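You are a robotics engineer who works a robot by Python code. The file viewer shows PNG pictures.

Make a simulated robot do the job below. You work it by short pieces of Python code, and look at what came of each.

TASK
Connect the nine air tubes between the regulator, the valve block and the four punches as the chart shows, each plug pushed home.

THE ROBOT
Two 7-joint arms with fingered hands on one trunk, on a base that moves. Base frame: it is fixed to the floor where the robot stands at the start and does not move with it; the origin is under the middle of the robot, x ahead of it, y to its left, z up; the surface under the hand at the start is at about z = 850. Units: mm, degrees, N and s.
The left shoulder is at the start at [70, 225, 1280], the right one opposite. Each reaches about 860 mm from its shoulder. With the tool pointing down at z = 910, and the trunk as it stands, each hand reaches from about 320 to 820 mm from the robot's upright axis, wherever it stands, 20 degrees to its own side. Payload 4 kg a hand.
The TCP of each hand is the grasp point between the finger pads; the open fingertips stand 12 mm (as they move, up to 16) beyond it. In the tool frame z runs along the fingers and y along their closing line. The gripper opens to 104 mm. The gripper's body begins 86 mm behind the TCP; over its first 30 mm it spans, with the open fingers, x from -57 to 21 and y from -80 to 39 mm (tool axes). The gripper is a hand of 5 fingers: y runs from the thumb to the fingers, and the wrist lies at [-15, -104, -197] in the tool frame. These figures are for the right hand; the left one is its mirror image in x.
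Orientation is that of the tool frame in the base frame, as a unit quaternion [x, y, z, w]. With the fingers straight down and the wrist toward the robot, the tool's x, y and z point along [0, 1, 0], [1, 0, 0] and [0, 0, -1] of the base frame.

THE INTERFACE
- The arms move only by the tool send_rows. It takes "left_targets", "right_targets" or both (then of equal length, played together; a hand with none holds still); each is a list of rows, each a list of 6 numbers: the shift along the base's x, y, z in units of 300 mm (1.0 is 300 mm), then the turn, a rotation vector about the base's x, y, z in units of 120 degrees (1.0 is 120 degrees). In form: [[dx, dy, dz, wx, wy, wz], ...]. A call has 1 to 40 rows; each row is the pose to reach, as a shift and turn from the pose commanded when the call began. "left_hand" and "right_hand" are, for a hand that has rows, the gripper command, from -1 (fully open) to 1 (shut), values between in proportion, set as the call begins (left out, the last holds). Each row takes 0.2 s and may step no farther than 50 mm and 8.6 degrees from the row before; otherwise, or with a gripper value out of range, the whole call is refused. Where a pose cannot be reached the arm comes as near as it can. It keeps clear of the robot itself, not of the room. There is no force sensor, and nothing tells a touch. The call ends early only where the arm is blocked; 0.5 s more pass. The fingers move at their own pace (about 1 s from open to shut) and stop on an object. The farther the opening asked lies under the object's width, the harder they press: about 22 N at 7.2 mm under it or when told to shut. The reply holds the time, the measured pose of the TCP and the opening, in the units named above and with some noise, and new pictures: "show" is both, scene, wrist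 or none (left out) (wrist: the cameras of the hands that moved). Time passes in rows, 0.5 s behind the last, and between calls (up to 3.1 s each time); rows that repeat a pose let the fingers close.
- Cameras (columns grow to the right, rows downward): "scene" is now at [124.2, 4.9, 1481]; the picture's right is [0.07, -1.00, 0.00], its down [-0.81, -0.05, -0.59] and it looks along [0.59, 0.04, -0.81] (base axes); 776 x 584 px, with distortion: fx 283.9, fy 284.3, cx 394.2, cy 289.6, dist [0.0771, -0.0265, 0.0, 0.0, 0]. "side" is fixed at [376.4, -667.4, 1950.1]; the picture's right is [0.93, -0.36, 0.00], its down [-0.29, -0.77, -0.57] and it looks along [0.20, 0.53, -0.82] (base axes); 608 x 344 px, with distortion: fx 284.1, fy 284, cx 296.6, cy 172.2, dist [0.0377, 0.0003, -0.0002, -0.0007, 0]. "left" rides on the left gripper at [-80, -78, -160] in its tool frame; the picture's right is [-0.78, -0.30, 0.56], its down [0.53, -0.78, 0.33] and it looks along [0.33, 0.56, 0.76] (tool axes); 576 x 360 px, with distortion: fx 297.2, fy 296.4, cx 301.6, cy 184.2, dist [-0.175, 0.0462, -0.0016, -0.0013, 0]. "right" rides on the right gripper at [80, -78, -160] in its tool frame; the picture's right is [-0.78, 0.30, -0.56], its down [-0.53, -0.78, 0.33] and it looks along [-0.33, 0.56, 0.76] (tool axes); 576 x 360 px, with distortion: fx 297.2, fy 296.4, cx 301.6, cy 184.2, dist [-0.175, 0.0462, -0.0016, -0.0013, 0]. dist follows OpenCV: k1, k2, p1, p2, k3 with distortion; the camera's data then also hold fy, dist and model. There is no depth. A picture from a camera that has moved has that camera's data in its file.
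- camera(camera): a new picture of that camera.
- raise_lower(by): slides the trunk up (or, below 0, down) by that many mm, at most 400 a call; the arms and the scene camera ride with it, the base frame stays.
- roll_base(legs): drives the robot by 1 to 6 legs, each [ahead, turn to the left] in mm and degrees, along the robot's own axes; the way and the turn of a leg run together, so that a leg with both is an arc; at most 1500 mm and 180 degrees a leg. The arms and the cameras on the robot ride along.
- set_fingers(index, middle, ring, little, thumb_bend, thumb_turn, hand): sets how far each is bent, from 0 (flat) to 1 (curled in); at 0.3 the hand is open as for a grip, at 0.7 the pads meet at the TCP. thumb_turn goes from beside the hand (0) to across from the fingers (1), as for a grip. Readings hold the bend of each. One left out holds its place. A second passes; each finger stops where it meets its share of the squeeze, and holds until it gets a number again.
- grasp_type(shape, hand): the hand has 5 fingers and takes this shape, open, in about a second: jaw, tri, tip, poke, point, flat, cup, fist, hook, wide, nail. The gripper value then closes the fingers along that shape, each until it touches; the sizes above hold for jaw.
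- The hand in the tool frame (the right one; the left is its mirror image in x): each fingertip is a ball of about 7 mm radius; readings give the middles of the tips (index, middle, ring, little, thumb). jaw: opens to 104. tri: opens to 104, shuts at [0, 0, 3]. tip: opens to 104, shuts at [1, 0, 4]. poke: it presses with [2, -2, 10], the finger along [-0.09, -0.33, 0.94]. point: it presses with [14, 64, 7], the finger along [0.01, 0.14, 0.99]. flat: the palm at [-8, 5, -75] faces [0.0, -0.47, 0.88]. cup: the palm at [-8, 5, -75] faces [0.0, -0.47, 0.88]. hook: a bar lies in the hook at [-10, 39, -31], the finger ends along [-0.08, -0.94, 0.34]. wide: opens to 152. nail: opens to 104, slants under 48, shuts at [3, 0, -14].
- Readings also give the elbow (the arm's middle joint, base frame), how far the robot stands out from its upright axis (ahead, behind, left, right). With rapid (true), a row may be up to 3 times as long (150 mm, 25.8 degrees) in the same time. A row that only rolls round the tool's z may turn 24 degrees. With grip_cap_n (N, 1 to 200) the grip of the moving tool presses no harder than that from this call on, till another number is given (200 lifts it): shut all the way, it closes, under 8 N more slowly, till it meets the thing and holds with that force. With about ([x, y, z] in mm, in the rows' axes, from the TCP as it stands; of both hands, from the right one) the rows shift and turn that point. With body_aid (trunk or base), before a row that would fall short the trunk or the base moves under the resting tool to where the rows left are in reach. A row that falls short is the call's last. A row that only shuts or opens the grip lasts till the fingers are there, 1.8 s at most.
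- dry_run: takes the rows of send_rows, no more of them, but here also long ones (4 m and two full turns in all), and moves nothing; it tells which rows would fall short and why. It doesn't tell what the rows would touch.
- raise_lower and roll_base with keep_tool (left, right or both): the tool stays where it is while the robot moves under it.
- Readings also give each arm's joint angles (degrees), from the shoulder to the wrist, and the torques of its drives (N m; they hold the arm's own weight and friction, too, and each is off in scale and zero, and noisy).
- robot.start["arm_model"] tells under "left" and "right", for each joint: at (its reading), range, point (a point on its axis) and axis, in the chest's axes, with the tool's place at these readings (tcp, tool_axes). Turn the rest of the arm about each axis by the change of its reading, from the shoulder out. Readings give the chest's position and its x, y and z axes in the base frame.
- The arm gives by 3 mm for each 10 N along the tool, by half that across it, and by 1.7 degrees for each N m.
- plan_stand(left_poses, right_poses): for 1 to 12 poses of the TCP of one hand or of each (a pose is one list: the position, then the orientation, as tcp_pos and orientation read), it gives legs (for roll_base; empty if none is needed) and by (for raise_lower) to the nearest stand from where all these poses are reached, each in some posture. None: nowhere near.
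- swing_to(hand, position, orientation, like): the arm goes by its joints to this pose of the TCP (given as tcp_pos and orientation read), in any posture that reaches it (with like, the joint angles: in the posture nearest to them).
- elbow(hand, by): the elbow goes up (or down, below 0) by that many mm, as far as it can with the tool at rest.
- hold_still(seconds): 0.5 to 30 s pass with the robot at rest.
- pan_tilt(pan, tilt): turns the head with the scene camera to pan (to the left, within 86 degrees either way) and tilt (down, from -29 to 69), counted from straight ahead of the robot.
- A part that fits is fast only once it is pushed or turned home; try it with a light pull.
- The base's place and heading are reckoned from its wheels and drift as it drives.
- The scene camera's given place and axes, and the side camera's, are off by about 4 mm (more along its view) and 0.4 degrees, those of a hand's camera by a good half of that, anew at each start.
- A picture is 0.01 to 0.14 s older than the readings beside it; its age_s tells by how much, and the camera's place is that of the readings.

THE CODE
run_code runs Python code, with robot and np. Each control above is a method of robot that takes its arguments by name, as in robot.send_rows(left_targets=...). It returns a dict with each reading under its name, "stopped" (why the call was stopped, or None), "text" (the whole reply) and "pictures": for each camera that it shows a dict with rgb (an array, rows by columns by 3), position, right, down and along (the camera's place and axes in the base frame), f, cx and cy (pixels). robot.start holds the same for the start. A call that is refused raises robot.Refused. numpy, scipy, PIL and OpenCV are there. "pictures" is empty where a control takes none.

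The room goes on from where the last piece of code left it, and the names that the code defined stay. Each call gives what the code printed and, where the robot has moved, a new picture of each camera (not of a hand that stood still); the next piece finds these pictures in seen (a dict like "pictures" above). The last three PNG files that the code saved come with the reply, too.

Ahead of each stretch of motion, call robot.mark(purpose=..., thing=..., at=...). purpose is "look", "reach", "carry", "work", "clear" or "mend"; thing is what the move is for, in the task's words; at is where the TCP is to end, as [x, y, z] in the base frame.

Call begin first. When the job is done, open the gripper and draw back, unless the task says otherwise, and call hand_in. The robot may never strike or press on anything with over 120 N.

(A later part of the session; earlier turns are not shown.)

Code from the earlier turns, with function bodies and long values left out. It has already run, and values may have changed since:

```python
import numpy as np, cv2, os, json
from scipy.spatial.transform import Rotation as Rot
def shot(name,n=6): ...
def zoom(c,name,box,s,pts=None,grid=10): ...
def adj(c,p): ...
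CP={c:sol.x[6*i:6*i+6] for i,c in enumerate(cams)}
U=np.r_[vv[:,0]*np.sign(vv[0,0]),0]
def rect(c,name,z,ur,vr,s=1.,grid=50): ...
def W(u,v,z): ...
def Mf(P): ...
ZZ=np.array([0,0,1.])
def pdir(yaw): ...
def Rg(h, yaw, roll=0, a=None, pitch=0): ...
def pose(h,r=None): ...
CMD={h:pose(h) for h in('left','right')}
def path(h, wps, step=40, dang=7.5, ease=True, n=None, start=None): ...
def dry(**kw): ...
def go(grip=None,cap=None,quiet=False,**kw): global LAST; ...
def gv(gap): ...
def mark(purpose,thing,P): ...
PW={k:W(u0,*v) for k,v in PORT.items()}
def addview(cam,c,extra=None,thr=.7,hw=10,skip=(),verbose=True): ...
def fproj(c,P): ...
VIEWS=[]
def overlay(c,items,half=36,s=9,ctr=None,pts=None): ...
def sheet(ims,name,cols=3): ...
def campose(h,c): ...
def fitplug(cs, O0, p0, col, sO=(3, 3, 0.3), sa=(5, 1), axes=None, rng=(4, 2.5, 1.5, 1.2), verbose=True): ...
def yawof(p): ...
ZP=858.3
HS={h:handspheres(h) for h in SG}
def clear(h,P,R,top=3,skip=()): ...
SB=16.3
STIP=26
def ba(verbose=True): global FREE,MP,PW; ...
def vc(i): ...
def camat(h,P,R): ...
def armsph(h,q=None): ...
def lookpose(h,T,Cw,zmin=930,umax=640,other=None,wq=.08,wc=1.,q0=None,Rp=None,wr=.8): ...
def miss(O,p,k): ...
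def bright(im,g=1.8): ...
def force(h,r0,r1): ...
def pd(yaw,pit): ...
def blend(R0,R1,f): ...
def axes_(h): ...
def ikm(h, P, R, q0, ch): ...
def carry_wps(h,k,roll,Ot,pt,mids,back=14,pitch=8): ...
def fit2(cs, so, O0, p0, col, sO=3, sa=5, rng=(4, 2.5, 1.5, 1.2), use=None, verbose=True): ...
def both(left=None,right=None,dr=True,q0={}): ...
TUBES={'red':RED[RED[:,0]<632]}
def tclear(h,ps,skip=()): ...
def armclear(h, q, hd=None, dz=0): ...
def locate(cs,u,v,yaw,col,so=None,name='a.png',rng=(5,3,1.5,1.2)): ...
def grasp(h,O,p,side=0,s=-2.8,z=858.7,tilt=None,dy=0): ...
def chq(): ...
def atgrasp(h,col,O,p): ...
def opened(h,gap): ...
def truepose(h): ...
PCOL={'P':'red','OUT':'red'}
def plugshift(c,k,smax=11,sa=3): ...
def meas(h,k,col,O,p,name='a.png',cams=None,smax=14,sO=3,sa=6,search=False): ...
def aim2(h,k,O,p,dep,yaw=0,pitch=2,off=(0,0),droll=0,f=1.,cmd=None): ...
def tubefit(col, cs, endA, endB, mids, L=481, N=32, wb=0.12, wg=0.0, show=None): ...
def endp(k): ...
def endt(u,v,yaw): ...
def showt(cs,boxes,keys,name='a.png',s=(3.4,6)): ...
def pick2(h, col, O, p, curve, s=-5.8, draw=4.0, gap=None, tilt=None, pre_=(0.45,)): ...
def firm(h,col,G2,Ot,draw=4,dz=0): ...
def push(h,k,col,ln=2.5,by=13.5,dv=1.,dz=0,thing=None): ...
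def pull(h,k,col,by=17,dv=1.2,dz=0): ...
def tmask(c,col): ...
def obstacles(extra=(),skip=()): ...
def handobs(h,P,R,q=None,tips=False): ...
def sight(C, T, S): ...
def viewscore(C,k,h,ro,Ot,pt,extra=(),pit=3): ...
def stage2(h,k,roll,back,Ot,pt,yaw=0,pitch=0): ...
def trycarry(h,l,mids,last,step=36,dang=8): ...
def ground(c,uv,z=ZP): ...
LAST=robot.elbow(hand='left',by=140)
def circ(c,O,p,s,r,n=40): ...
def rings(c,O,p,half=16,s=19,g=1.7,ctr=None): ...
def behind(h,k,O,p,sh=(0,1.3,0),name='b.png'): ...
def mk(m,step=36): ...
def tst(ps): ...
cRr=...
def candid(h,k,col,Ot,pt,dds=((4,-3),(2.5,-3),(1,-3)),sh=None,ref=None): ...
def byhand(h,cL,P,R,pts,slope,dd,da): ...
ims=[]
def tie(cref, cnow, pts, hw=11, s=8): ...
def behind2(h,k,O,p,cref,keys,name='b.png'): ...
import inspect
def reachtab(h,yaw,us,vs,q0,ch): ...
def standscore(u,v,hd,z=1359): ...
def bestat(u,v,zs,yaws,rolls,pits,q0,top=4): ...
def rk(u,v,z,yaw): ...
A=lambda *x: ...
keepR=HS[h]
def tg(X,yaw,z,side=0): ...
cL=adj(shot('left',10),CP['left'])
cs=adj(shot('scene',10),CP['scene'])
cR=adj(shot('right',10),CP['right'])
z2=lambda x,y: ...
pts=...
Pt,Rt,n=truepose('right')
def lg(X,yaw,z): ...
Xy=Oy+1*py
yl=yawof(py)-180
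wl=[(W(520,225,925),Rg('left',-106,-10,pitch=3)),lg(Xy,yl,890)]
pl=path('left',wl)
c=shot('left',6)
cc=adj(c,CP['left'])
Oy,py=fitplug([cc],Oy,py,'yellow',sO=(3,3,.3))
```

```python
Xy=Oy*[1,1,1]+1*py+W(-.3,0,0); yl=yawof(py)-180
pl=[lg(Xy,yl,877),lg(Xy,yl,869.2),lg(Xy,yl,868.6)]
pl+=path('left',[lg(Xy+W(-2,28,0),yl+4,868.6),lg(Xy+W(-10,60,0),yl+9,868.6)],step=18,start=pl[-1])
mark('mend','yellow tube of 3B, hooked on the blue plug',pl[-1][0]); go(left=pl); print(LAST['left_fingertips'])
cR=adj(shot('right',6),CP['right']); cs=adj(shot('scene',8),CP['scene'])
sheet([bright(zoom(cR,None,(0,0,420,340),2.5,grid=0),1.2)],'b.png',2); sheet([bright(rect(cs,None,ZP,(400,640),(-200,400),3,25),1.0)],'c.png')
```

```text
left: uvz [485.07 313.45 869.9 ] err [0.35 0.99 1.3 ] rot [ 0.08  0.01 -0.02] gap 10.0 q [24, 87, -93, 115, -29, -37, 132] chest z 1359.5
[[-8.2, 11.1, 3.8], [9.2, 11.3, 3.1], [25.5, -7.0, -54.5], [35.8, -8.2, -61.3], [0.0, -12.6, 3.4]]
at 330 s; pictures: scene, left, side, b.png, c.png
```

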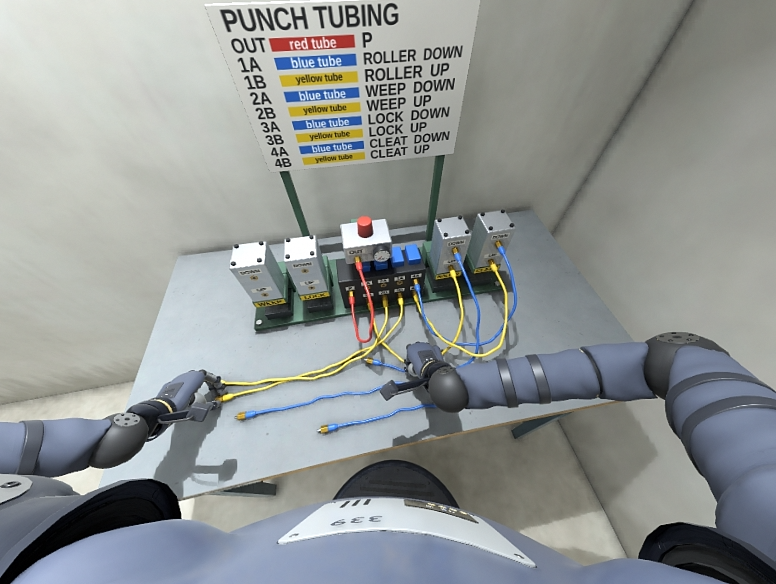

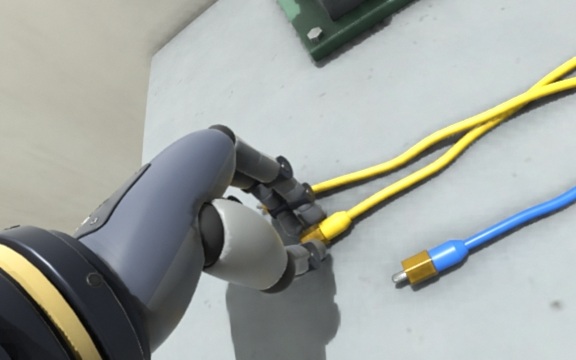

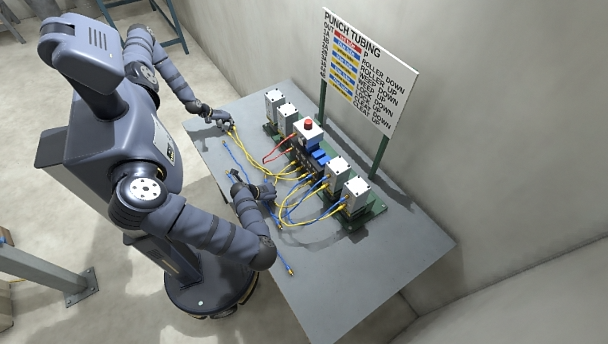

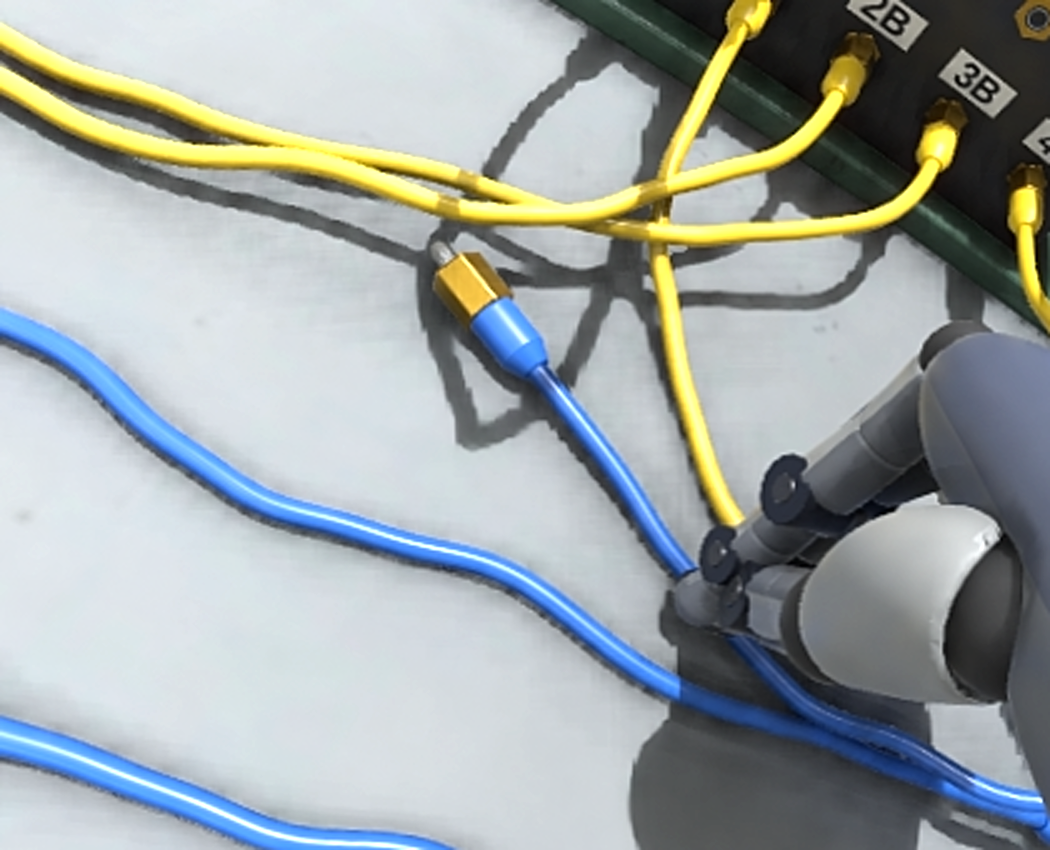

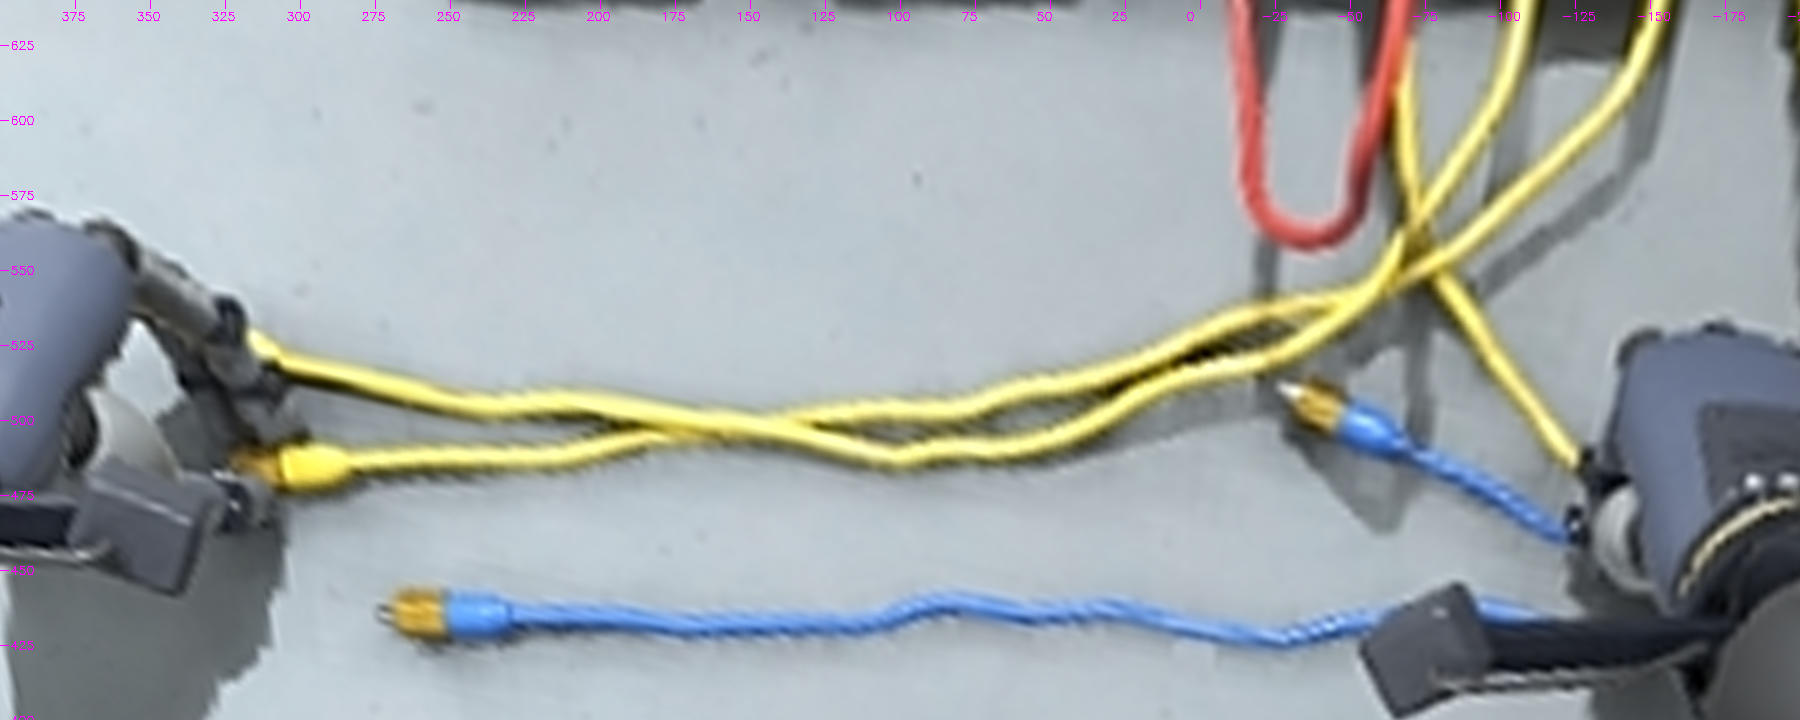

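```python
cL=adj(shot('left',8),CP['left']); cd=adj(shot('side',10),CP['side'])
TUBES['y1']=tubefit('yellow',[cs,cR],endp('B2'),endt(530,325,72),[A(570,-82,890),A(530,-48,880),A(506,15,868),A(488,95,857),A(503,190,856),A(508,255,855)])
TUBES['y2']=tubefit('yellow',[cs,cR],endp('B3'),endt(484,307,94),[A(590,-130,893),A(545,-75,878),A(527,-15,868),A(505,75,857),A(495,165,855),A(487,230,855)])
showt([cR,cs],[(0,0,420,230),(200,290,420,400)],['y1','y2'],s=(2.5,3.8))
Ob,pb_=fitplug([cR,cs],W(501,-46,ZP),pdir(64),'blue',sO=(3,3,.3))
h='right'; HS[h]=opened(h,20)
for d in(0,12,24,36):
    P,R=grasp(h,Ob-d*pdir(58),pb_,s=-4,z=861.2); print(d,{k:v[0] for k,v in tclear(h,[(P,R),(P+26*ZZ,R)],skip=('bb',)).items()},ikm(h,P,R,LAST['right_joint angles'],chq())[2])
HS[h]=keepR
```

```text
plug [501.88 -47.53 858.61] yaw 63.8 pitch 0.4 x [-0.99 -1.46  0.31 -0.17  0.4   0.12  0.27] sd [0.19 0.18 0.29 0.6  0.84] n [34, 35] cost 44.2
0 {'red': -6, 'y3': 10, 'y4': 103, 'ba': 97, 'y2': 2, 'y1': 1, 'bc': 37} 25.324346740174818
12 {'red': 5, 'y3': 5, 'y4': 96, 'ba': 92, 'y2': 11, 'y1': 12, 'bc': 30} 27.295043175935223
24 {'red': 16, 'y3': 3, 'y4': 90, 'ba': 87, 'y2': 21, 'y1': 23, 'bc': 23} 28.078605584915593
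36 {'red': 28, 'y3': 2, 'y4': 84, 'ba': 84, 'y2': 31, 'y1': 35, 'bc': 18} 27.94408315381318
at 330 s; pictures: none, as the robot has not moved
```

```python
P0,R0=CMD[h]; D=-28*pdir(48); Q=Rot.from_rotvec(ZZ*np.radians(-6)).as_matrix()
pr=[(P0+D*f,blend(R0,Q@R0,f)) for f in(.4,.85,1)]
mark('carry','blue tube of ROLLER DOWN: plug out from under the red loop',pr[-1][0]); go(right=pr)
cR=adj(shot('right',5),CP['right']); g=ground(cR,fproj(cR,(Ob-26*pb_)[None]))[0]
Ob,pb_=fitplug([cR],Ob-26*pdir(60),pdir(61),'blue',sO=(4,4,.3),rng=(7,4,2,1.2))
sheet([bright(overlay(cR,[(Ob,pb_)],half=110,s=4),1.3)],'a.png')
```

```text
right: uvz [ 438.01 -157.17  864.2 ] err [-0.16  2.35  1.7 ] rot [-0.01 -0.31  0.05] gap 0.0 q [51, 31, -110, 113, -1, -71, 105] chest z 1359.0
plug [495.6  -74.91 858.67] yaw 56.8 pitch 0.6 x [-0.99 -8.24  0.05 -4.23  0.59  0.12] sd [0.18 0.2  0.3  0.6  0.79] n [35] cost 13.2
at 331 s; pictures: scene, right, side, a.png
```

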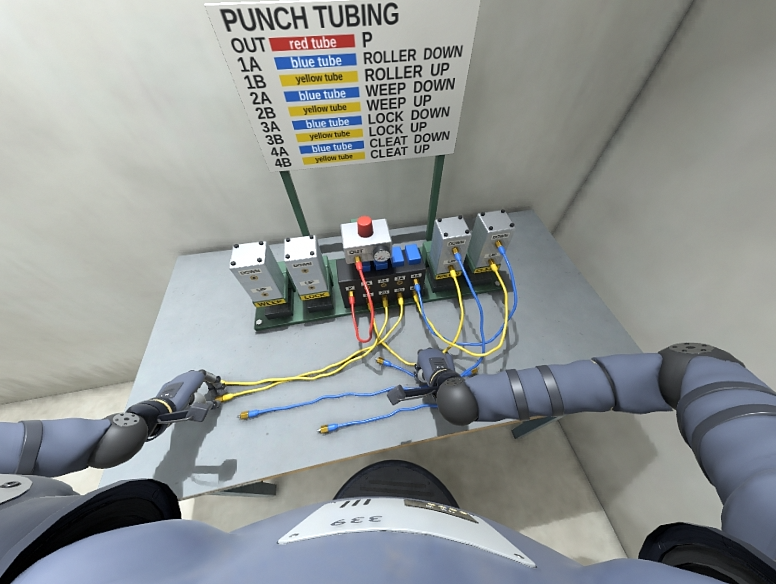

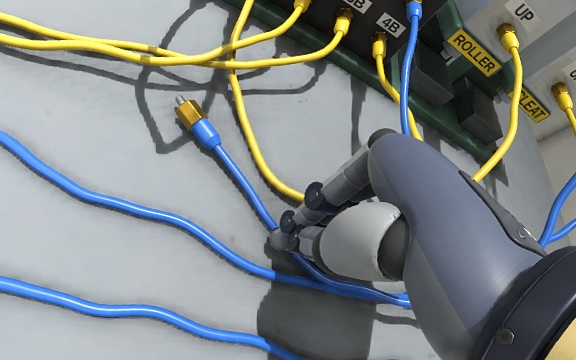

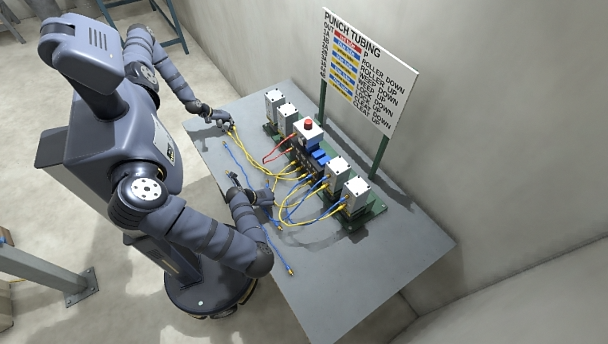

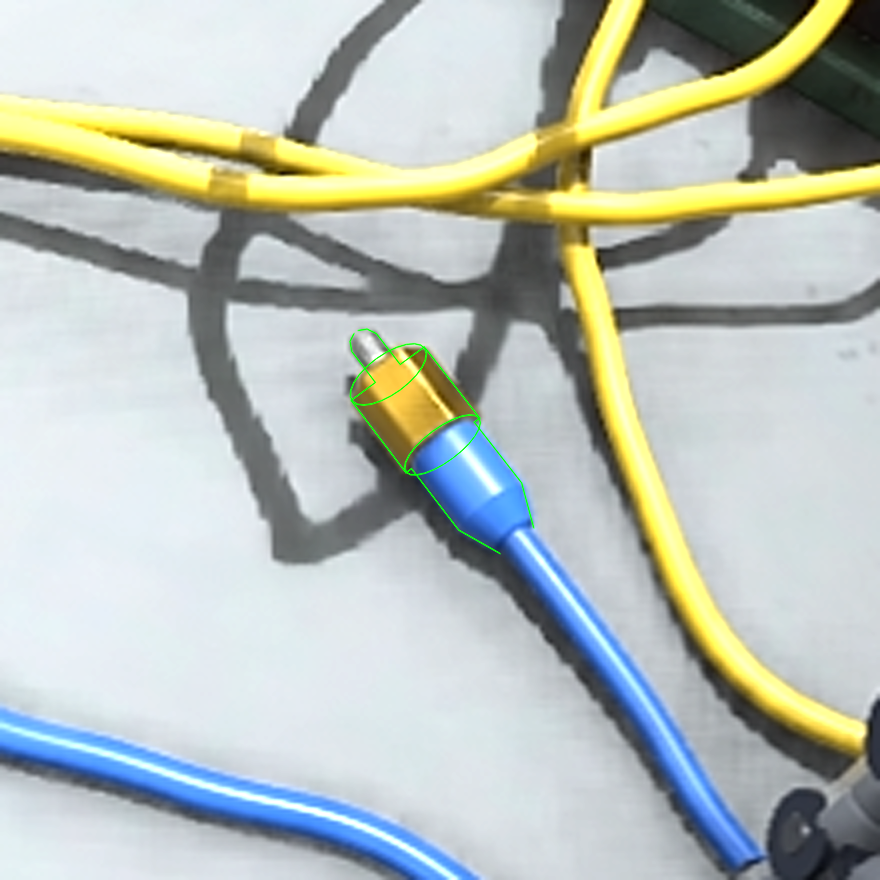

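```python
P0,R0=CMD[h]; Hv=grasp(h,Ob,pb_,side=-1,s=-4.5,z=886)
pr=path(h,[(P0+ZZ*20+W(4,6,0),R0),Hv],step=30); HS[h]=opened(h,20); print(tclear(h,pr[1:],skip=('bb',))); HS[h]=keepR
print(dry(right=pr)[:80])
mark('reach','blue tube of ROLLER DOWN: loose plug',Hv[0]); go(right=pr,grip=gv(20)); print(LAST['right_fingertips'])
Ob,pb_=atgrasp(h,'blue',Ob,pb_)
```

```text
{'red': (18, 4), 'y3': (6, 0), 'y4': (51, 0), 'ba': (58, 0), 'y2': (27, 4), 'y1': (30, 4), 'bc': (17, 0)}
every row is in reach
right fingertips at the last pose, as now bent (base frame
right: uvz [490.53 -78.22 885.3 ] err [-1.32  0.47 -0.7 ] rot [ 0.02  0.38 -0.22] gap 19.6 q [46, 9, -98, 98, 8, -94, 116] chest z 1358.5
[[9.2, 16.5, 3.7], [-7.7, 17.4, 4.8], [-24.6, -6.8, -56.1], [-35.6, -7.9, -61.3], [-0.1, -17.8, 3.5]]
plug [495.01 -74.52 858.66] yaw 56.6 in hand [ 4.88 -0.24 27.91] [ 0.06 -0.72] tips z [np.float64(884.0), np.float64(881.2), np.float64(882.9)]
at 332 s; pictures: scene, right, side, a.png
```

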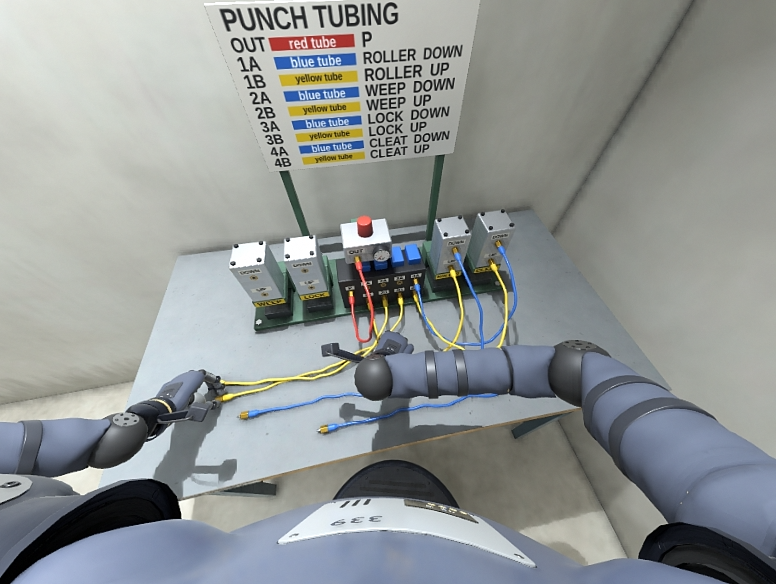

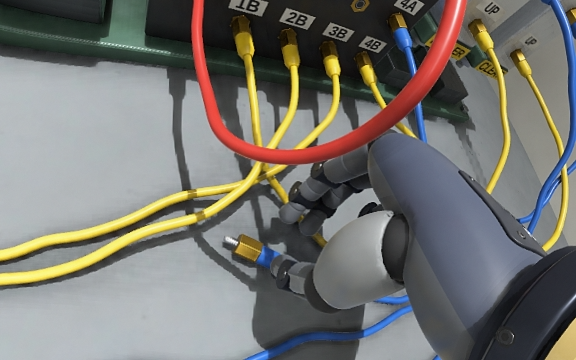

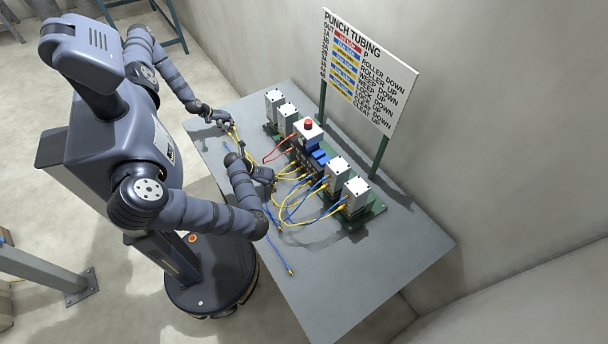

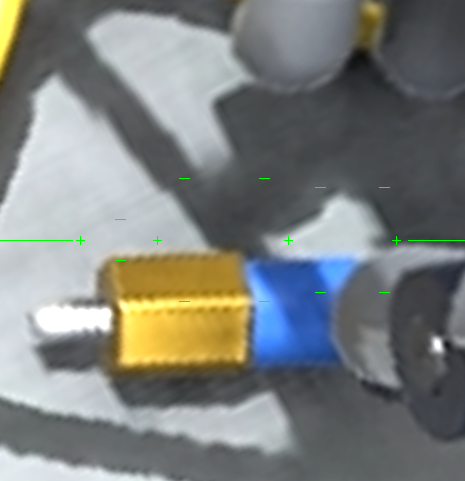

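```python
nrm=np.cross(ZZ,pb_)
Ob,pb_=atgrasp(h,'blue',Ob+2*pb_+10*nrm,pdir(57))
cs=adj(shot('scene',6),CP['scene']); cR=adj(shot('right',5),CP['right']); sheet([bright(overlay(cR,[(Ob,pb_)],half=70,s=5),1.3)],'b.png')
```

```text
plug [488.25 -67.65 858.68] yaw 57.4 in hand [ 6.9  -9.67 27.78] [-0.81 -0.03] tips z [np.float64(884.0), np.float64(881.2), np.float64(882.9)]
at 332 s; pictures: a.png, b.png
```

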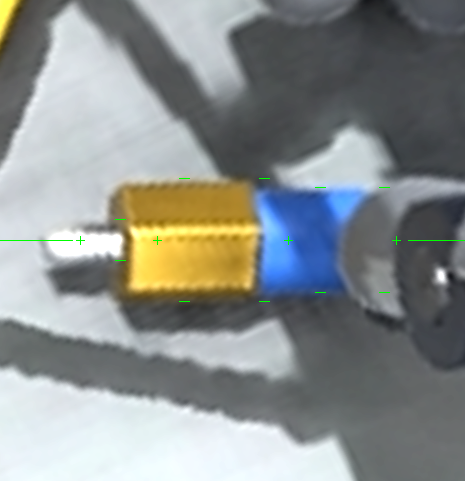

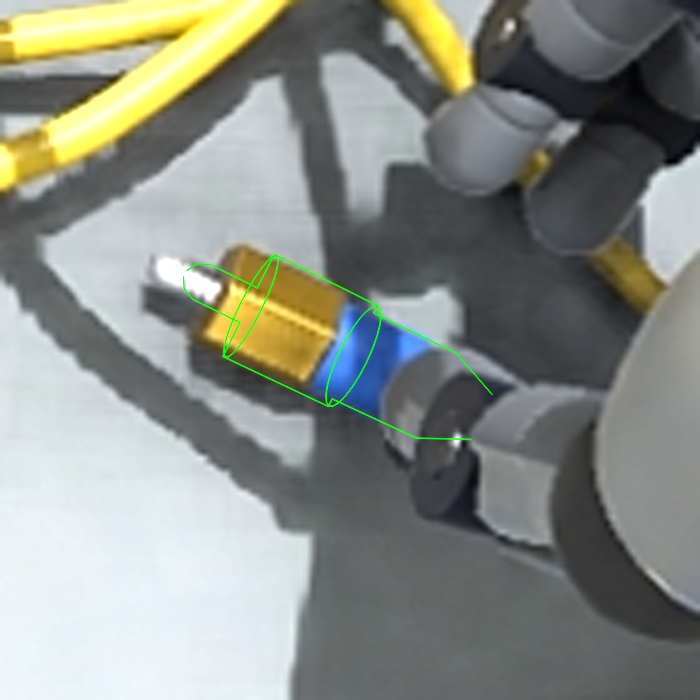

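```python
Ob,pb_=atgrasp(h,'blue',Ob+4.7*pb_,pb_)
Ob,pb_=atgrasp(h,'blue',Ob,pb_)
HS[h]=opened(h,20); print(tclear(h,[grasp(h,Ob,pb_,side=a,s=-5,z=z) for a,z in[(-.5,880),(-.5,869),(-4,864.5),(-7,861.2)]],skip=('bb',))); HS[h]=keepR
```

```text
plug [490.96 -63.19 858.62] yaw 57.2 in hand [12.12 -9.86 27.82] [-0.56  0.58] tips z [np.float64(884.0), np.float64(881.2), np.float64(882.9)]
plug [490.95 -63.22 858.59] yaw 57.0 in hand [12.09 -9.85 27.85] [-0.4  1. ] tips z [np.float64(884.0), np.float64(881.2), np.float64(882.9)]
{'red': (14, 0), 'y3': (10, 2), 'y4': (99, 1), 'ba': (97, 1), 'y2': (22, 1), 'y1': (23, 1), 'bc': (23, 3)}
at 332 s; pictures: a.png
```

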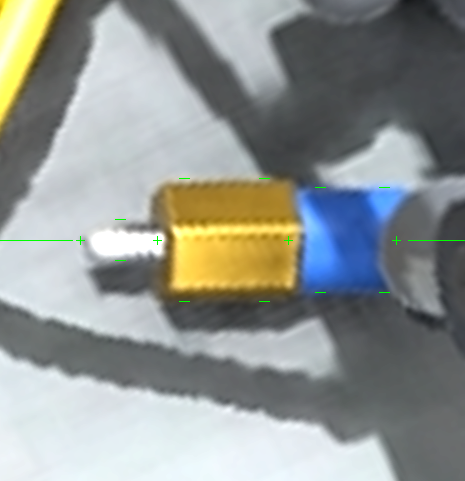

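```python
Ob=Ob-.7*pb_
mark('reach','blue tube of ROLLER DOWN: loose plug',grasp(h,Ob,pb_,side=-7,s=-4.6,z=861.2)[0])
G2,Ot,pt=pick2(h,'blue',Ob,pb_,[(-.5,869),(-4,864.5),(-7,861.2)],s=-4.6,draw=3.5,pre_=(.7,))
```

```text
right: uvz [482.3  -64.77 862.1 ] err [ 0.55 -0.36  0.9 ] rot [-0.25 -0.23 -0.08] gap 20.0 q [43, 7, -100, 94, 5, -93, 117] chest z 1358.6
right: uvz [479.33 -62.05 862.8 ] err [0.52 0.46 1.66] rot [-0.15 -0.19  0.02] gap 10.5 q [43, 7, -100, 94, 5, -93, 118] chest z 1358.4
[0.67, 0.67, 0.96, 0.97, 0.65, 1.0] [[9.0, 11.0, 3.9], [-7.9, 12.1, 3.8], [-25.1, -6.9, -57.0], [-36.9, -8.1, -62.3], [-0.8, -12.3, 1.4]]
plug [481.8  -56.36 860.48] yaw 63.6 pitch -0.2 x [ 1.88 -2.88  0.03 -6.42 -0.19 -0.28] sd [0.17 0.23 0.48 0.67 0.87] n [29] cost 20.7
right in hand (p,y,d): joint [ 5.48 -2.88  3.53] dir deg [-6.38 -0.19] | index [ 9.36 11.    2.94] middle [-7.46 12.1   4.6 ] thumb [ -0.65 -12.3    1.48]
at 335 s; pictures: scene, right, side, a.png
```

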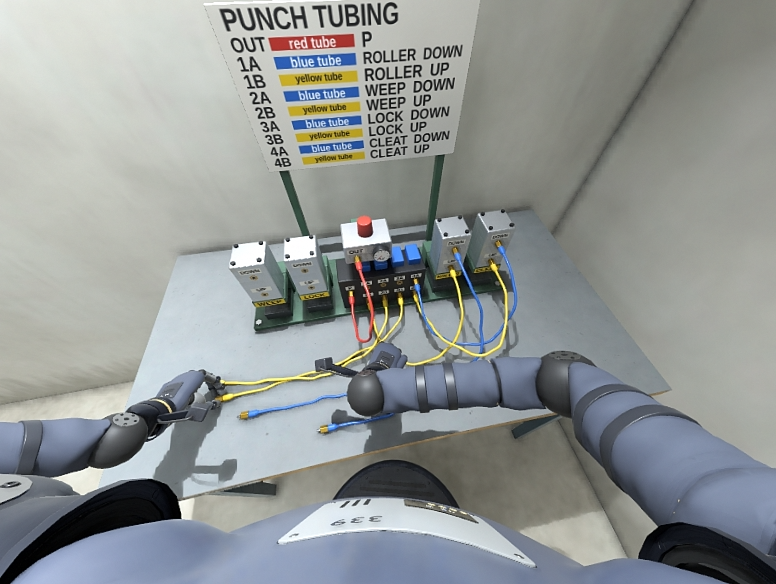

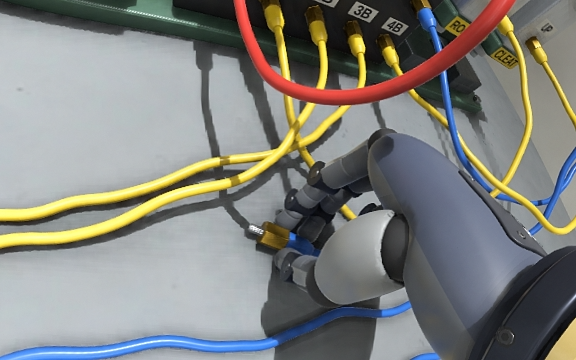

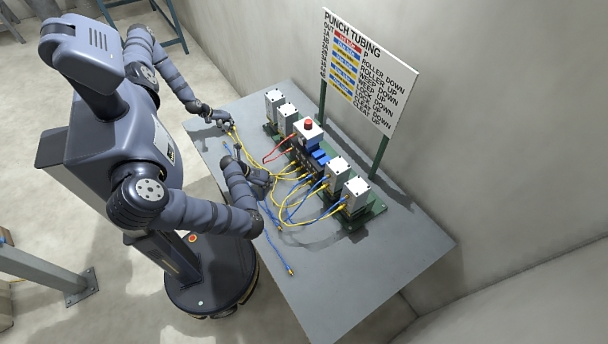

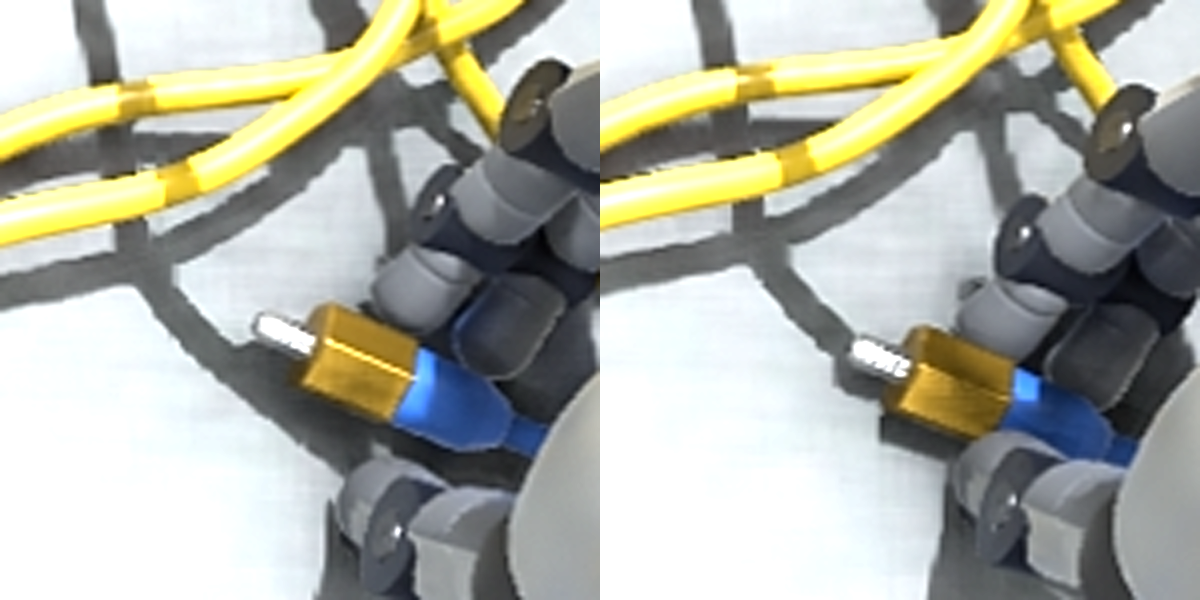

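```python
ro=68; k='A1'
mids=[(478,-68,885,60,3,2),(478,-98,912,42,25,4),(515,-112,938,20,52,5),(575,-88,950,4,66,5)]
wr=carry_wps(h,k,ro,Ot,pt,mids,back=18,pitch=4); pr=path(h,wr,dang=6.5)
print(len(pr),tclear(h,pr,skip=('bb',))); qs=both(right=pr); print([armclear(h,q)[:2] for q in qs['right'][::2]])
```

```text
16 {'red': (4, 15), 'y3': (24, 0), 'y4': (34, 11), 'ba': (17, 13), 'y2': (31, 14), 'y1': (22, 15), 'bc': (29, 0)}
right 16 margin 19 end q [ 41   8 -51  70  61 -75 123] clear (15.9, 'plugB2', 20)
arms apart 182 at 0
['every row is in reach']
[((144, 'plate'), (15, 'bb')), ((150, 'plate'), (31, 'bb')), ((119, 'gauge'), (35, 'y3')), ((86, 'gauge'), (42, 'y3')), ((59, 'gauge'), (42, 'ba')), ((59, 'gauge'), (29, 'ba')), ((41, 'R'), (20, 'ba')), ((27, 'R'), (15, 'red'))]
at 335 s; pictures: scene, side
```

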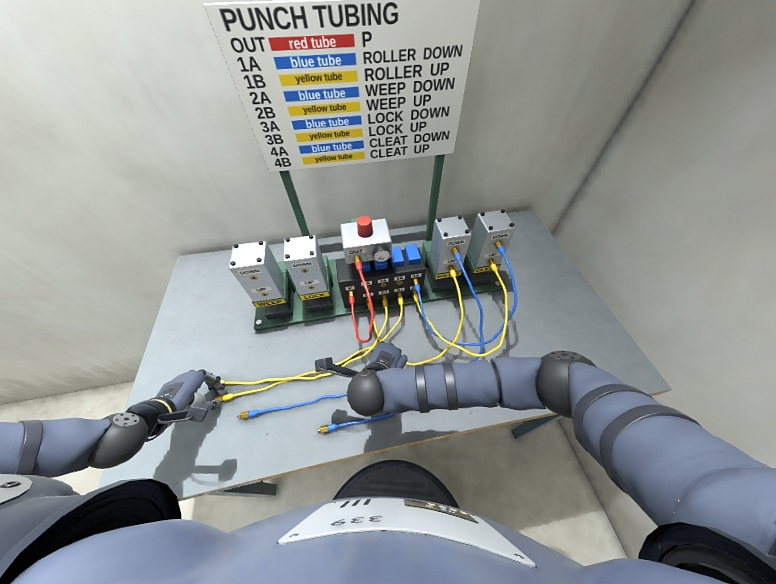

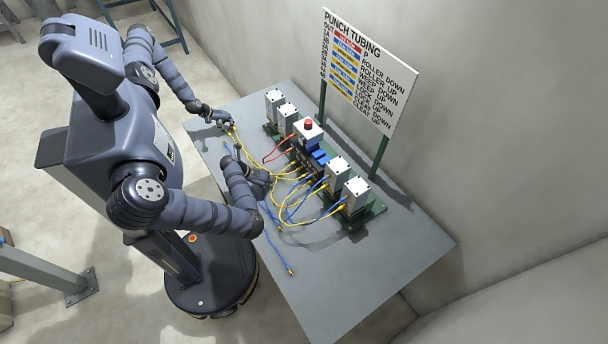

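```python
oth=np.vstack([armsph('right',q) for q in qs['right'][5::3]])
Pl,Rl,ql=lookpose('left',PW['A1']-30*U,W(440,120,1075),zmin=900,other=oth,Rp=Rg('left',-115,-28,pitch=8),umax=625)
P0,R0=CMD['left']; pl=path('left',[(P0+ZZ*24,R0),(W(520,220,945),blend(R0,Rl,.5)),(Pl,Rl)],n=len(pr))
qs=both(left=pl,right=pr); print(tclear('left',pl[2:]),armclear('left',qs['left'][-1]))
print(viewscore(Mf(camat('left',Pl,Rl)['position']),'A1','right',68,Ot,pt))
```

```text
look q [ 33.  72. -85. 116. -49. -34. 130.] tcp [592.77 101.45 953.88] cam [ 440.    119.99 1075.03] px [[428.02 110.55]] z [ 0.33 -0.4  -0.86] y [ 0.83 -0.31  0.46] pen [0. 0. 0. 0.] turn 0.3815442486433862
left 16 margin 18 end q [ 33  72 -85 116 -49 -35 130] clear (45.1, 'L', 21)
right 16 margin 19 end q [ 41   8 -51  70  61 -75 123] clear (15.9, 'plugB2', 20)
arms apart 134 at 15
['every row is in reach']
{'red': (99, 13), 'y3': (159, 13), 'bb': (151, 13), 'y4': (284, 13), 'ba': (275, 13), 'y2': (44, 0), 'y1': (47, 0), 'bc': (85, 1)} ((45, 'L'), (99, 'red'), 935)
13.8469561383279
at 335 s; pictures: scene, side
```

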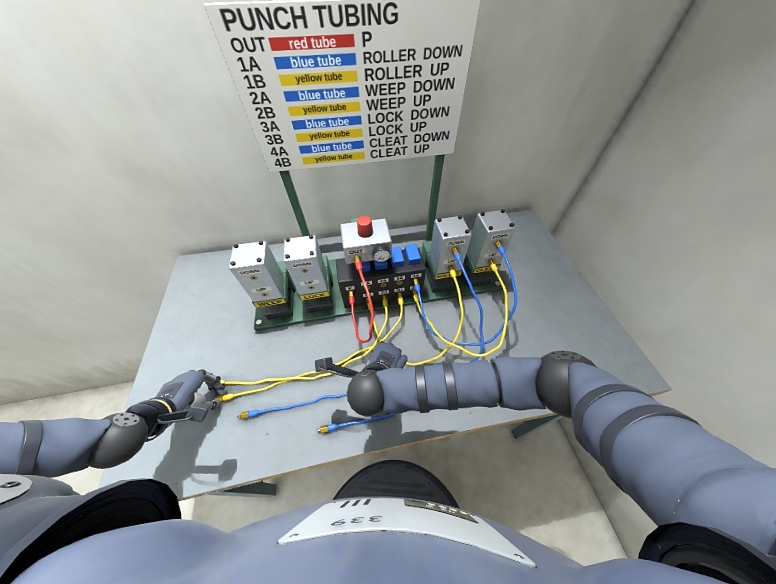

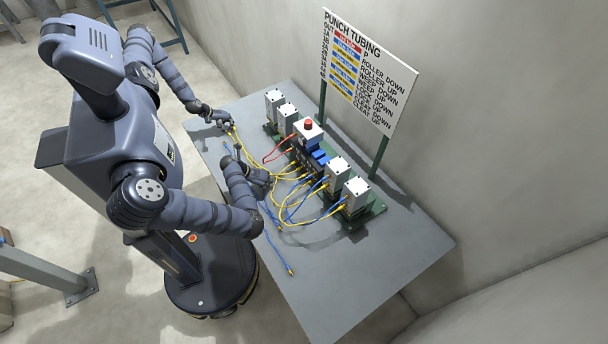

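```python
mark('carry','blue tube: 1A',pr[-1][0]); go(left=pl,right=pr); r0=LAST; print(LAST['right_fingertips'])
PCOL['A1']='blue'
Pt,Rt=pose(h); O3,p3=meas(h,k,'blue',Pt+Rt@Ot,Rt@pt,search=True)
```

```text
left: uvz [592.39 100.91 954.7 ] err [-0.38 -0.54  0.82] rot [ 0.37 -0.09  0.14] gap 8.0 q [36, 72, -89, 116, -48, -36, 130] chest z 1358.0
right: uvz [619.31 -66.46 946.  ] err [ 0.07  0.69 -0.54] rot [0.18 0.07 0.17] gap 8.2 q [41, 8, -52, 70, 61, -75, 123] chest z 1358.0
[[8.1, 10.8, 3.7], [-8.8, 10.8, 2.4], [-25.6, -4.6, -65.6], [-37.7, -4.8, -70.9], [-1.5, -11.3, 2.0]]
tip-port [-18.73   2.66  -4.6 ] miss [ 3.2 -4.4] yaw 1.7 pitch 0.7 
 in hand [ 5.27 -3.26  5.12] [-9.68 -2.24  4.54] true-cmd [-0.75  0.34 -1.66] (0, 3) F [0. 0. 0.] [[8.4, 10.8, 2.8], [-8.5, 10.8, 3.3], [-1.3, -11.3, 2.1]]
at 338 s; pictures: scene, right, left, side, a.png
```

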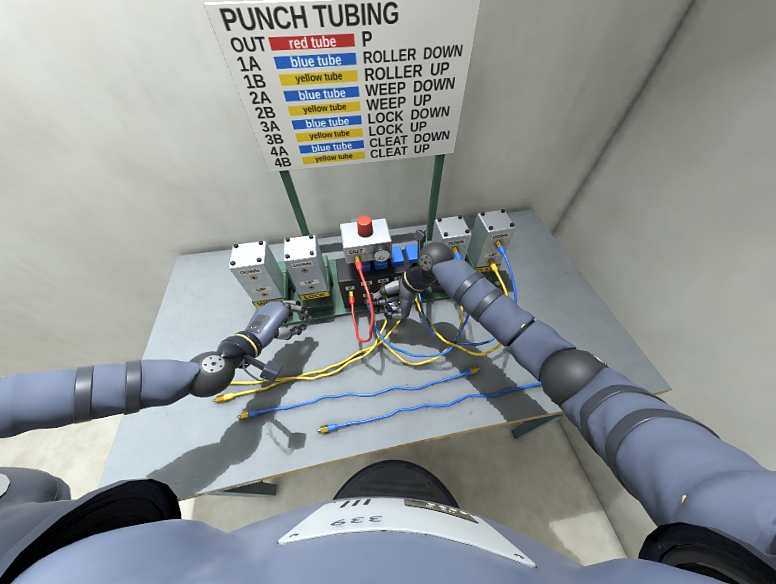

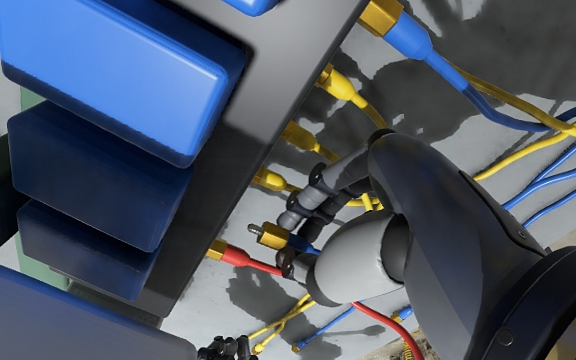

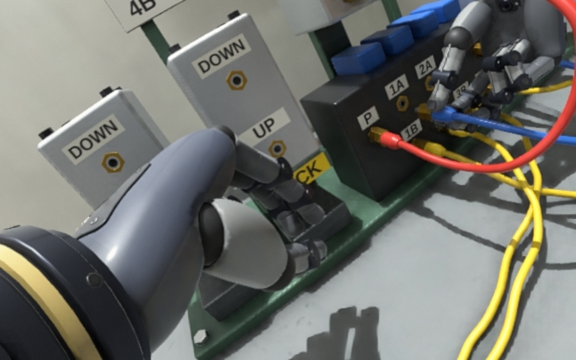

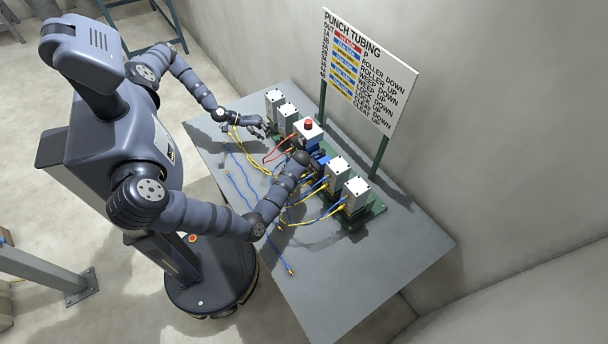

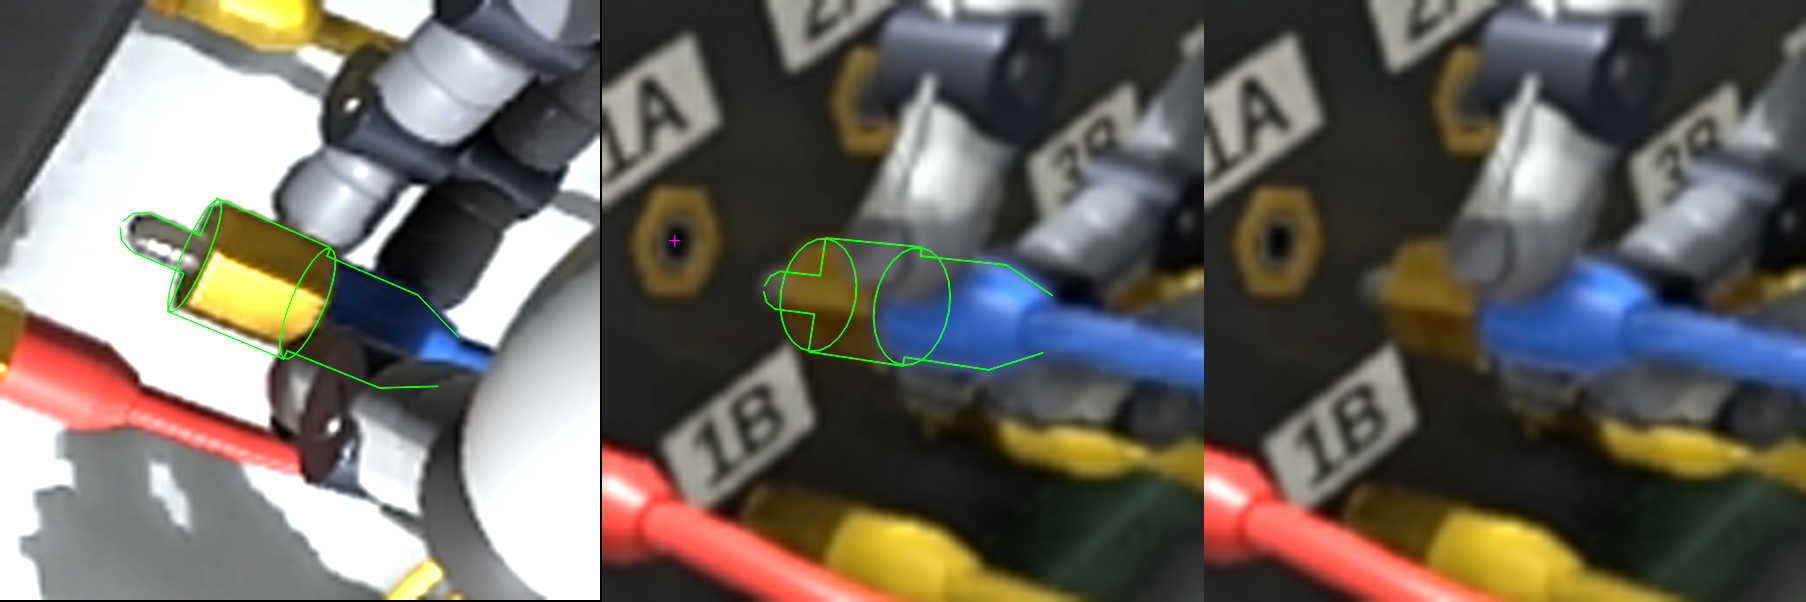

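```python
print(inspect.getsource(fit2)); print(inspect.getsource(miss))
cRr=shot('right',10); cR=adj(cRr,CP['right']); ims=[]
for kk in('P','B1','B2','B3','A4'):
    s_,O_,p_=plugshift(cR,kk); print(kk,Mf(s_).round(1),Mf(p_).round(2)); ims.append(np.ascontiguousarray(bright(overlay(cR,[(PW[kk]-SB*U,U)],half=45,s=4),1.3)))
sheet(ims,'a.png',5)
```

```text
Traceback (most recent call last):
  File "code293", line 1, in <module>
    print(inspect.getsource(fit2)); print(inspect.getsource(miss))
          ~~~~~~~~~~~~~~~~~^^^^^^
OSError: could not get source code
at 338 s; pictures: none, as the robot has not moved
```

```python
cRr=shot('right',10); cR=adj(cRr,CP['right']); ims=[]
for kk in('P','B1','B2','B3','A4'):
    try:
        s_,O_,p_=plugshift(cR,kk); print(kk,Mf(s_).round(1),Mf(p_).round(2))
    except Exception as e: print(kk,e)
    ims.append(np.ascontiguousarray(bright(overlay(cR,[(PW[kk]-SB*U,U)],half=42,s=4),1.3)))
sheet(ims,'a.png',5); print(Mf(cR['position']))
```

```text
P [-1.1 -0.3 -0.1] [ 1.   -0.01  0.06]
B1 [-0.9 -0.9 -0.4] [ 1.   -0.    0.08]
B2 [-1.1 -1.  -0.2] [ 0.99 -0.05  0.09]
B3 [-1.  -0.8  0.1] [ 1.   -0.08  0.05]
A4 [-0.8 -0.3  0.3] [ 1.   -0.03  0.07]
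[ 680.61 -192.42 1074.68]
at 338 s; pictures: a.png
```

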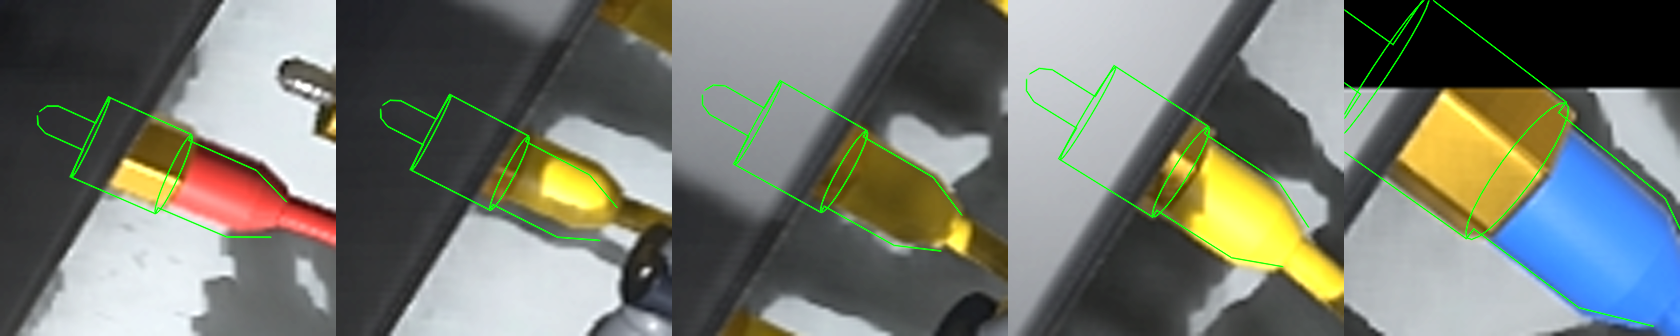

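```python
def mv(c,d): c=dict(c); c['position']=c['position']+d; return c
def meas2(h,k,col,O,p,refs,smax=14,sO=3,sa=6,name='a.png',pivot=None):
    # own camera tied to seated plugs, other camera tied to free ports
    o='left' if h=='right' else 'right'; cr=shot(h,8); c0=adj(cr,CP[h]); d=np.median([plugshift(c0,q)[0] for q in refs],0); c1=mv(c0,-d)
    iL=addview(o,shot(o,10),hw=4,verbose=False,skip=(k,) if Mf(O+p*STIP-PW[k])[0]>-12 else ()); ba(False); cL=vc(iL); n=list(VIEWS[iL]['obs']); VIEWS.pop(iL)
    Pt,Rt=campose(h,cr); Pt=Pt-d
    O3,p3,Os=fit2([c1,cL],[.4,.4],O,p,col,sO,sa,(4,2.5,1.5,1.2),[lambda s:s<smax+3,lambda s:s<smax],verbose=False); m,t=miss(O3,p3,k)
    print('tip-port',Mf(O3+p3*STIP-PW[k]).round(1),'miss',m.round(1),'yaw %.1f pitch %.1f'%(yawof(p3),np.degrees(np.arcsin(p3[2]))),'\n in hand',(axes_(h)@Rt.T@(O3-Pt)).round(1),(axes_(h)@Rt.T@(O3-15*p3-Pt)).round(1),'true-cmd',Mf(Pt-CMD[h][0]).round(1),'cam',Mf(d).round(1),n,'F',force(h,r0,LAST).round(1),[(axes_(h)@np.array(LAST[h+'_fingertips'][i])).round(1).tolist() for i in(0,1,4)])
    sheet([bright(overlay(c1,[(O3,p3)],half=60,s=5,pts=[PW[k]]),1.5),bright(overlay(cL,[(O3,p3)],half=43,s=7,pts=[PW[k]]),1.5),bright(overlay(cL,[],half=43,s=7,ctr=O3),1.5)],name,3)
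    return O3,p3
O3,p3=meas2(h,k,'blue',O3,p3,('P','B2','B3','A4'))
ps=[aim2(h,k,O3,p3,-11,pitch=1.5,f=.7,off=(.5,-.8)),aim2(h,k,O3,p3,-2.5,pitch=1.5)]
print([clear(h,*q,top=2) for q in ps],tclear(h,ps,skip=('bb',)))
mark('carry','blue tube: 1A',ps[-1][0]); go(right=ps)
O3,p3=meas2(h,k,'blue',PW[k]-(STIP+2.5)*pd(0,1.5),pd(0,1.5),('P','B2','B3','A4'),name='b.png')
```

```text
tip-port [-18.1   2.8  -4.5] miss [ 3.4 -4.4] yaw 1.9 pitch 0.6 
 in hand [ 4.9 -3.1  4.6] [-10.   -2.1   4. ] true-cmd [ 0.2  1.  -1.7] cam [-1.  -0.7  0. ] ['A1', 'WD', 'LD', 'LU'] F [0. 0. 0.] [[8.4, 10.8, 2.8], [-8.5, 10.8, 3.3], [-1.3, -11.3, 2.1]]
[[(17.9, 'plugB2', 20), (23.8, 'plugB1', 24)], [(18.4, 'plugB2', 20), (20.0, 'block', 24)]] {'red': (3, 0), 'y3': (32, 0), 'y4': (57, 0), 'ba': (31, 0), 'y2': (38, 0), 'y1': (25, 0), 'bc': (163, 0)}
right: uvz [634.43 -67.57 949.1 ] err [-0.2   1.33 -1.47] rot [-0.17  0.19 -0.18] gap 8.2 q [42, 7, -51, 69, 60, -74, 124] chest z 1359.6
tip-port [-3.5  0.1 -0.1] miss [-0.  0.] yaw -1.2 pitch 2.2 
 in hand [ 4.6 -2.5  6.3] [-10.3  -1.4   6. ] true-cmd [-0.4  0.2 -0.8] cam [-0.2  0.7  0.4] ['A3', 'WD', 'LD', 'LU'] F [0.7 0.4 0.1] [[8.4, 10.8, 2.8], [-8.5, 10.8, 3.3], [-1.3, -11.3, 2.1]]
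at 339 s; pictures: scene, right, side, a.png, b.png
```

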